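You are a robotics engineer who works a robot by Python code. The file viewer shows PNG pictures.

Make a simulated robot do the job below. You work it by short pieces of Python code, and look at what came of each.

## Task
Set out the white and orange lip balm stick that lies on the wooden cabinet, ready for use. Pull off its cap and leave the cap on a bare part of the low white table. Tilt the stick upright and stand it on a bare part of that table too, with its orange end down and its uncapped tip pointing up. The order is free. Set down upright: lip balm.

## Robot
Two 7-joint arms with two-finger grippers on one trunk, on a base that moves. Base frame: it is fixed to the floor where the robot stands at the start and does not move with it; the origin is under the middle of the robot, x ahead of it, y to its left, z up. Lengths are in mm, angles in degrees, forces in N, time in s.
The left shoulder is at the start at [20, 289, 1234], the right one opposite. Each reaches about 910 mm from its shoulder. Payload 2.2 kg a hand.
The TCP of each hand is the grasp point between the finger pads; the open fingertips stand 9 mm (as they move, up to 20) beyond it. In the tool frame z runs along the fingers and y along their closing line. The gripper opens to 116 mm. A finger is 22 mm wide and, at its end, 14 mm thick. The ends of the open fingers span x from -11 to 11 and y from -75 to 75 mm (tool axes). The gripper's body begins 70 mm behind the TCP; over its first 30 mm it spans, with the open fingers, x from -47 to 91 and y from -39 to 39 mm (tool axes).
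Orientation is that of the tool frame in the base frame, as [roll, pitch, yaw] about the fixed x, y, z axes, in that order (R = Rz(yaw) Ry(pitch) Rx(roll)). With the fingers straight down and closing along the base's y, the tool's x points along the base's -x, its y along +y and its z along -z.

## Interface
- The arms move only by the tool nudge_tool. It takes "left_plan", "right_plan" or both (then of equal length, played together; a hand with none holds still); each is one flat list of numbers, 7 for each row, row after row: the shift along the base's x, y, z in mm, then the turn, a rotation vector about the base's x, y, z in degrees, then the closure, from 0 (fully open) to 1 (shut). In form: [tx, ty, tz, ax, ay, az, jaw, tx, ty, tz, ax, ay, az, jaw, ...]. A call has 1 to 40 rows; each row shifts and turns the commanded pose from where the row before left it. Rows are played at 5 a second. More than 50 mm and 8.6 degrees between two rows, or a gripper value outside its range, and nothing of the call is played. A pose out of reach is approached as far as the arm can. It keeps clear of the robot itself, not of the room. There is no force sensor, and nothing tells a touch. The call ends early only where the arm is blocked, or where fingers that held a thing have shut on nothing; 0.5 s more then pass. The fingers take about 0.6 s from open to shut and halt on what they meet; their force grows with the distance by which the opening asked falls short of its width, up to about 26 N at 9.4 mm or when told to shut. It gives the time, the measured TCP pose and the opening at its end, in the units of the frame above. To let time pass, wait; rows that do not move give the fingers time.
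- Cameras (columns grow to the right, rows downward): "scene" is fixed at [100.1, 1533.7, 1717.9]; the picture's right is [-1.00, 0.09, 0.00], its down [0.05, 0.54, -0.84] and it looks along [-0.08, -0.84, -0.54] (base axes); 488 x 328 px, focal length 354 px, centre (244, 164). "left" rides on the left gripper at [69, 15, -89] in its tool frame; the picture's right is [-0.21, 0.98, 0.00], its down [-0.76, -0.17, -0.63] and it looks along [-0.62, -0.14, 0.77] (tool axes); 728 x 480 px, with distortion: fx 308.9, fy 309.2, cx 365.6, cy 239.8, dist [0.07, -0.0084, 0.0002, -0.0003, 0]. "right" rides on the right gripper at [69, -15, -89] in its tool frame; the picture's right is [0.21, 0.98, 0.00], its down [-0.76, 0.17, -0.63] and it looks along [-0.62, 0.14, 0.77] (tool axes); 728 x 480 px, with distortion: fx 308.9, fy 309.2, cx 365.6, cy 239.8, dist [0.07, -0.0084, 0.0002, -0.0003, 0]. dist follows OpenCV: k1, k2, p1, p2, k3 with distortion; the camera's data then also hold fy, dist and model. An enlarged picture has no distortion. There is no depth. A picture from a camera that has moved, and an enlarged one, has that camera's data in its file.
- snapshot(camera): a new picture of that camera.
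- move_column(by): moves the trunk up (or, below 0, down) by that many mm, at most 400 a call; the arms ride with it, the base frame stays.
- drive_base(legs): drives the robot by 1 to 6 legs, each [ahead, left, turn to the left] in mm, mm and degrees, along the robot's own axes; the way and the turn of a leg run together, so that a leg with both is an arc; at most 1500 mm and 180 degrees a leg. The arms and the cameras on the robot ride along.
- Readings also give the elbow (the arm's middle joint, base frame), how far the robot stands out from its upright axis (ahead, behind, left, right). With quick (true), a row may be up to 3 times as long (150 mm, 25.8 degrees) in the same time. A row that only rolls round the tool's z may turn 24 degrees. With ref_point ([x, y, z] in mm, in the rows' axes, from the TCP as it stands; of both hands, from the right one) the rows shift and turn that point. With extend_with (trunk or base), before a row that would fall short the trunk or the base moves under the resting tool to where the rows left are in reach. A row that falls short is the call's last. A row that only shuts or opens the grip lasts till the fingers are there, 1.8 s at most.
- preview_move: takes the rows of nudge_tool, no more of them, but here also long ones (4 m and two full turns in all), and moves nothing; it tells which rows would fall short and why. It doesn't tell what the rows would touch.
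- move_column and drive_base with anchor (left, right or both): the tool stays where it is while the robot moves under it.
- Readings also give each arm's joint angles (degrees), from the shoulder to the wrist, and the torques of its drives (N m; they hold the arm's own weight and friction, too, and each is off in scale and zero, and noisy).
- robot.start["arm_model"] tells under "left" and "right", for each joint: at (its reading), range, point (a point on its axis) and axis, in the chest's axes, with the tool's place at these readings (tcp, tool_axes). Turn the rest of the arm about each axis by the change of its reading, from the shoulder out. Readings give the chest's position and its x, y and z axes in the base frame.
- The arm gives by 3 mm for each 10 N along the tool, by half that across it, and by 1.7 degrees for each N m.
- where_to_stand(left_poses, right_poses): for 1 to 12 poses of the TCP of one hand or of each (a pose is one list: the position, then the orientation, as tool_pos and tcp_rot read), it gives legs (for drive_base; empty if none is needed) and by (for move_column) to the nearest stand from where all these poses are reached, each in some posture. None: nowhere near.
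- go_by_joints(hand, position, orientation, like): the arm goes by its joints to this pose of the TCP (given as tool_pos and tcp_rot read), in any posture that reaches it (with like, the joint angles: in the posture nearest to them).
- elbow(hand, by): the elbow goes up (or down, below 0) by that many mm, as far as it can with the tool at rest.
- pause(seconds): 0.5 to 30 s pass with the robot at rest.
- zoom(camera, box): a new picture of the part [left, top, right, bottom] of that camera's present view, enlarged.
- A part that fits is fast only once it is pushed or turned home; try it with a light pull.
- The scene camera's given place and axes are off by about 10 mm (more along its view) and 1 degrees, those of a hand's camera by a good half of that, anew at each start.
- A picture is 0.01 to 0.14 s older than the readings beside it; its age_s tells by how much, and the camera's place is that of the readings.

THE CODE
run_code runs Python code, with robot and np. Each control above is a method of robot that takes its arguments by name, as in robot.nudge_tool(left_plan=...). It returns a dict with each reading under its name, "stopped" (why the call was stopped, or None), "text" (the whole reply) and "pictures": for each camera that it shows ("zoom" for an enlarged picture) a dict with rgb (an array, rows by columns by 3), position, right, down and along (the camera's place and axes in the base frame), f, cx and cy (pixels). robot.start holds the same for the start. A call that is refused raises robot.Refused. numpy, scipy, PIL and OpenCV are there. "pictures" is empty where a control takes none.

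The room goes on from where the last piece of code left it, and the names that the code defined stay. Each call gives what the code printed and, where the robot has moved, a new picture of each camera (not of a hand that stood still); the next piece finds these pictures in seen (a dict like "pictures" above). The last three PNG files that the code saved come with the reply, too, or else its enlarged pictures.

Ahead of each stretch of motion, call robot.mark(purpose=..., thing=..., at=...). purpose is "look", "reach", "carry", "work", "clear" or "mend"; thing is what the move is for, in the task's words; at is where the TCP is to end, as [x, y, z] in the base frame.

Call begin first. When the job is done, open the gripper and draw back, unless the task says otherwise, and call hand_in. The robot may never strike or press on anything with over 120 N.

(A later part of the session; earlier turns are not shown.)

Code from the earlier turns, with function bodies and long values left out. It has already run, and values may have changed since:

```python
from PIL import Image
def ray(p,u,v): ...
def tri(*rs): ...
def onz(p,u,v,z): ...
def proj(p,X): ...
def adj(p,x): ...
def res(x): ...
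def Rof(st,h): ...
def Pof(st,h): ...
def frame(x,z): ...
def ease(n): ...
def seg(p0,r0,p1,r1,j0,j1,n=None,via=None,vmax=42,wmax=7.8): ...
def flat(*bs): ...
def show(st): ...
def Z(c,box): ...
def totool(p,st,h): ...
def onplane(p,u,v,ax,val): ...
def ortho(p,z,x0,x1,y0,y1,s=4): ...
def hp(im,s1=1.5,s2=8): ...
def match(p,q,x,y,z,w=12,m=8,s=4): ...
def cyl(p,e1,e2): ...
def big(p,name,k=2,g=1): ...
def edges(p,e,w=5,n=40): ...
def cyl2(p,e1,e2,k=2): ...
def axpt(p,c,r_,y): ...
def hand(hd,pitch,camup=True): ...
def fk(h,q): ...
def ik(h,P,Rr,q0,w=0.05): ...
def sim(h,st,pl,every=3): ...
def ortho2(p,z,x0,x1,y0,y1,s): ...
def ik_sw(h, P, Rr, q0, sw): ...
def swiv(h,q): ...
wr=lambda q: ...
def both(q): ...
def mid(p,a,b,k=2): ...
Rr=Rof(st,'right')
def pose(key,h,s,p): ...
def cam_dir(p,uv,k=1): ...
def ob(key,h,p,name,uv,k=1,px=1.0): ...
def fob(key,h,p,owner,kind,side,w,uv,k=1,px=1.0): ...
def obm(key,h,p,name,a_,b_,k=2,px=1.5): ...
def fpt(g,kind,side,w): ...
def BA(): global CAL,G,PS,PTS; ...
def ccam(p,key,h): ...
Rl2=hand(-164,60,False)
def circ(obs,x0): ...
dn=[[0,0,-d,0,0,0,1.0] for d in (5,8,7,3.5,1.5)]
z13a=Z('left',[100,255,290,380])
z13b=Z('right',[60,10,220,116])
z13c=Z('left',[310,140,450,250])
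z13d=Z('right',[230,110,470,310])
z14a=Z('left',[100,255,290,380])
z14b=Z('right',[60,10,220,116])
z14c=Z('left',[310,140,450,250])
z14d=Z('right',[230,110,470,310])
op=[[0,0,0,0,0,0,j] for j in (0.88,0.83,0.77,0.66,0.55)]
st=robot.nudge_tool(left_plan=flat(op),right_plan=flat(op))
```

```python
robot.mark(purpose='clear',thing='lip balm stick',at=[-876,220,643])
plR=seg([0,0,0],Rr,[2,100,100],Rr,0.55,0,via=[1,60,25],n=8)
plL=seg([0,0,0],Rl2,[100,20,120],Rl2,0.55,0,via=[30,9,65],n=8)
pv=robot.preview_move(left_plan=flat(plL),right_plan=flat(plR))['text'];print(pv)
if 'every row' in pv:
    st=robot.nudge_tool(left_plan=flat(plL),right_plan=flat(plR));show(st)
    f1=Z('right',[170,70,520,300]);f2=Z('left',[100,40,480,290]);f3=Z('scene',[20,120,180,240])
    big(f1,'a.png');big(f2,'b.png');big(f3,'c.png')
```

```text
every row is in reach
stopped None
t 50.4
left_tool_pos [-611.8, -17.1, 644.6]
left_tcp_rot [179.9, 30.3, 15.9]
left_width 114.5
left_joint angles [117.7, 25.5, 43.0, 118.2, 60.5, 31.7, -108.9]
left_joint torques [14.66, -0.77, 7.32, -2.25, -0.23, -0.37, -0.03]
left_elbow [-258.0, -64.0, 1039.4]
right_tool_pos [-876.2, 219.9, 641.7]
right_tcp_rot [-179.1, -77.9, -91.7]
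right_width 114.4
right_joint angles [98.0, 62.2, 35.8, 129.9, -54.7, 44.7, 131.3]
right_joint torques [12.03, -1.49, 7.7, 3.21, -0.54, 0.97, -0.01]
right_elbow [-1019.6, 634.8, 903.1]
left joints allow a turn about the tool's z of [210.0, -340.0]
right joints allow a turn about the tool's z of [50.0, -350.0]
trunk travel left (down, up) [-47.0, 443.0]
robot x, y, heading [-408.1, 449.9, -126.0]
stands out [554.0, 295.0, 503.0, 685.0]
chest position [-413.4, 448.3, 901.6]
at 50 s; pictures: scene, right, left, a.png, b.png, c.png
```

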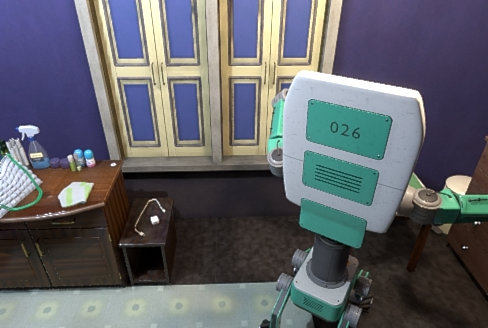

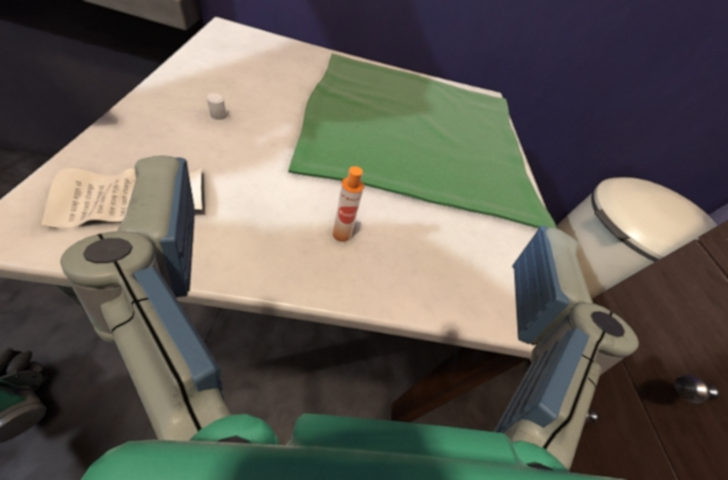

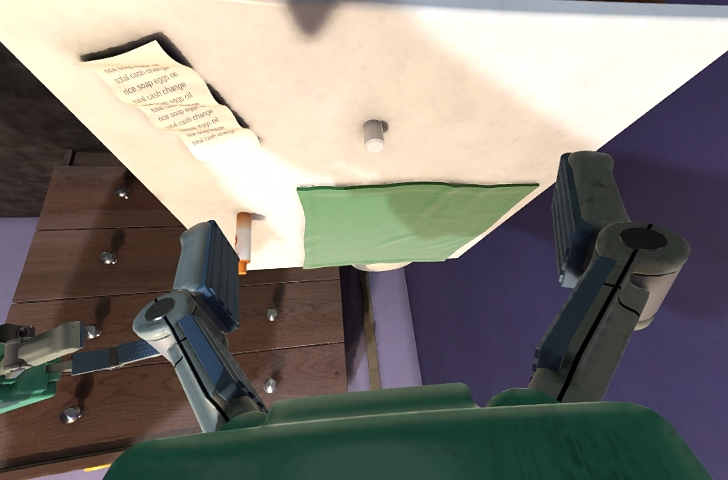

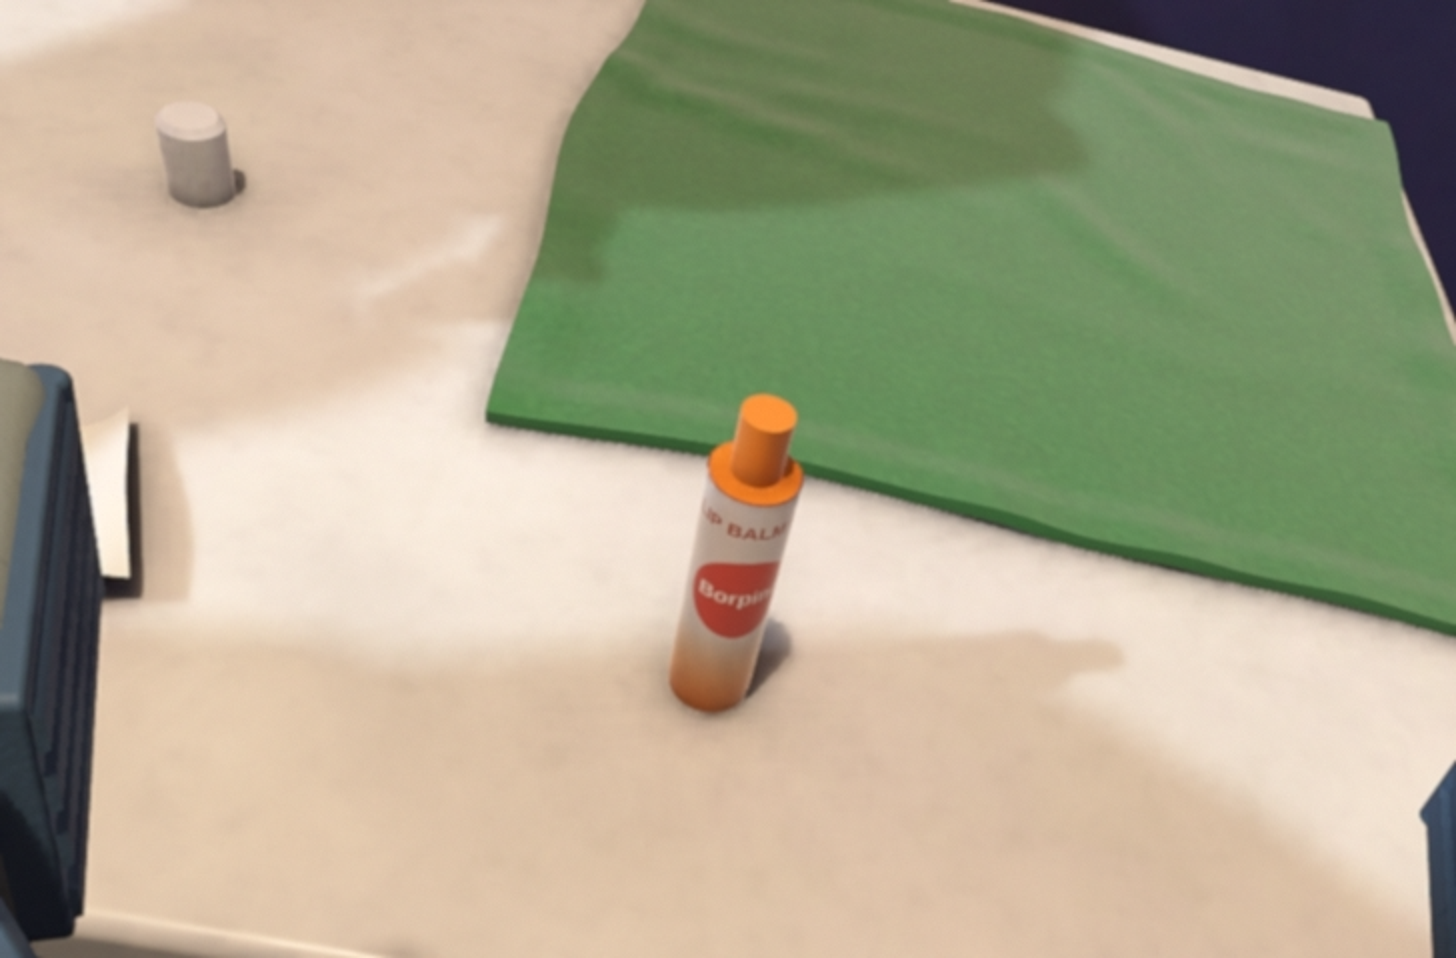

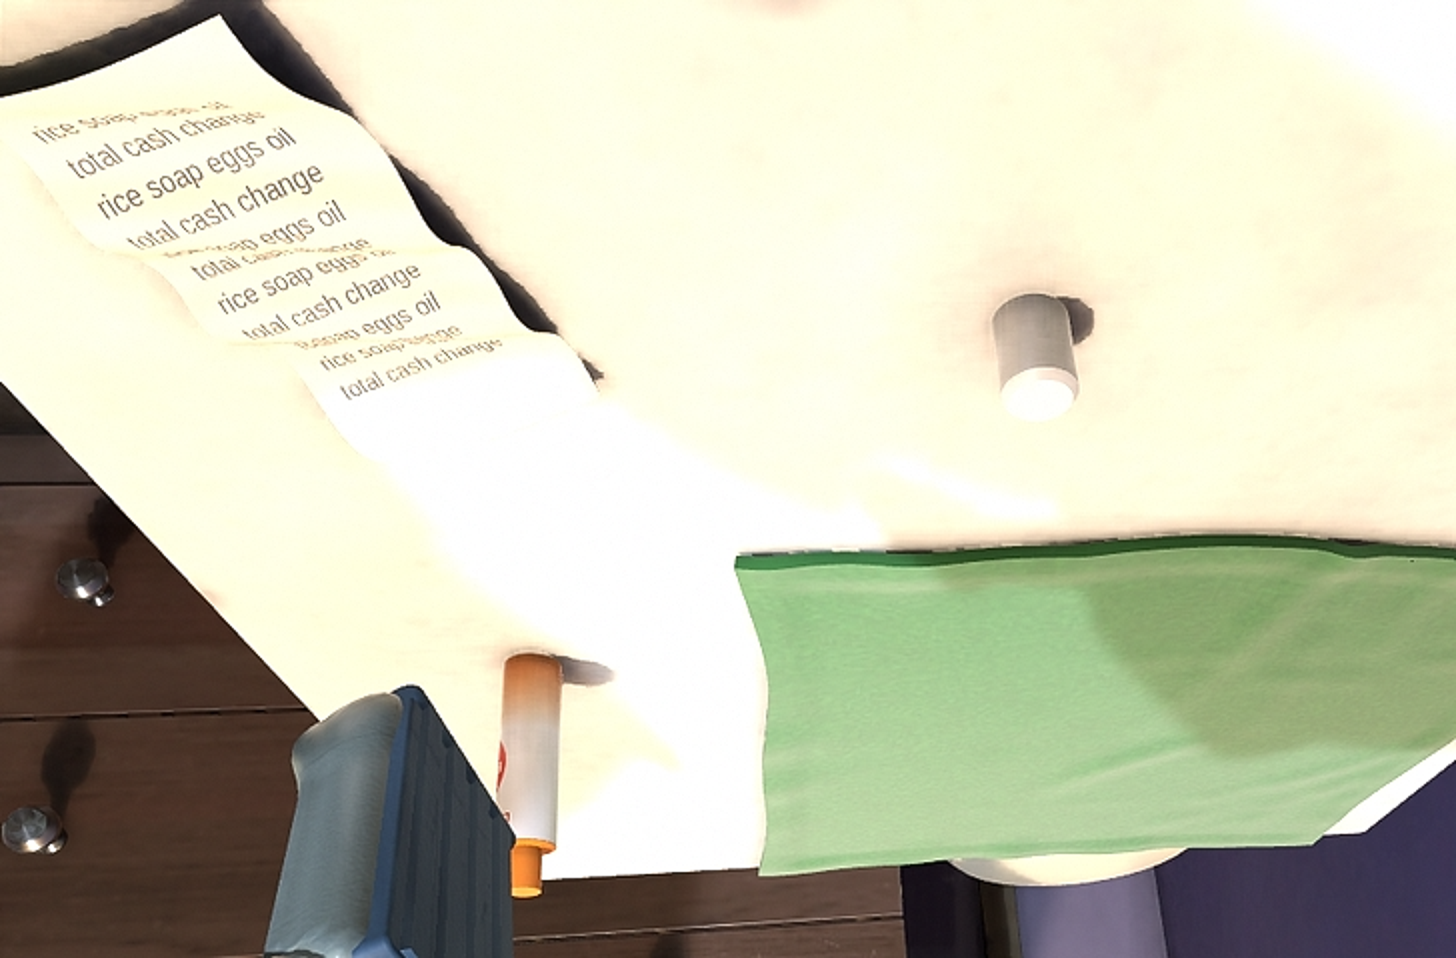

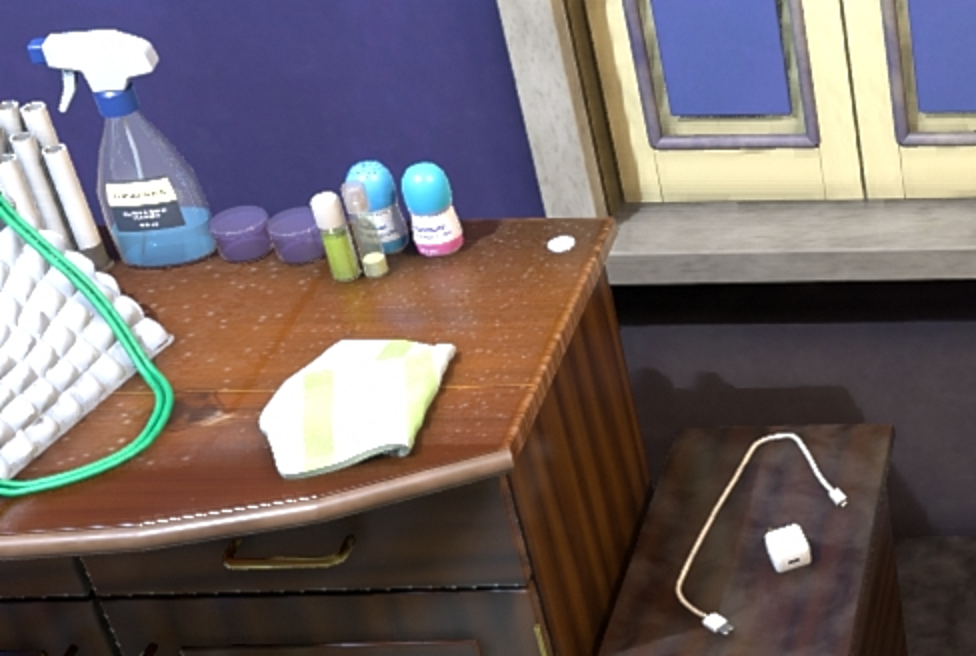

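Request:
hand_in()

```text
Handed in.
```

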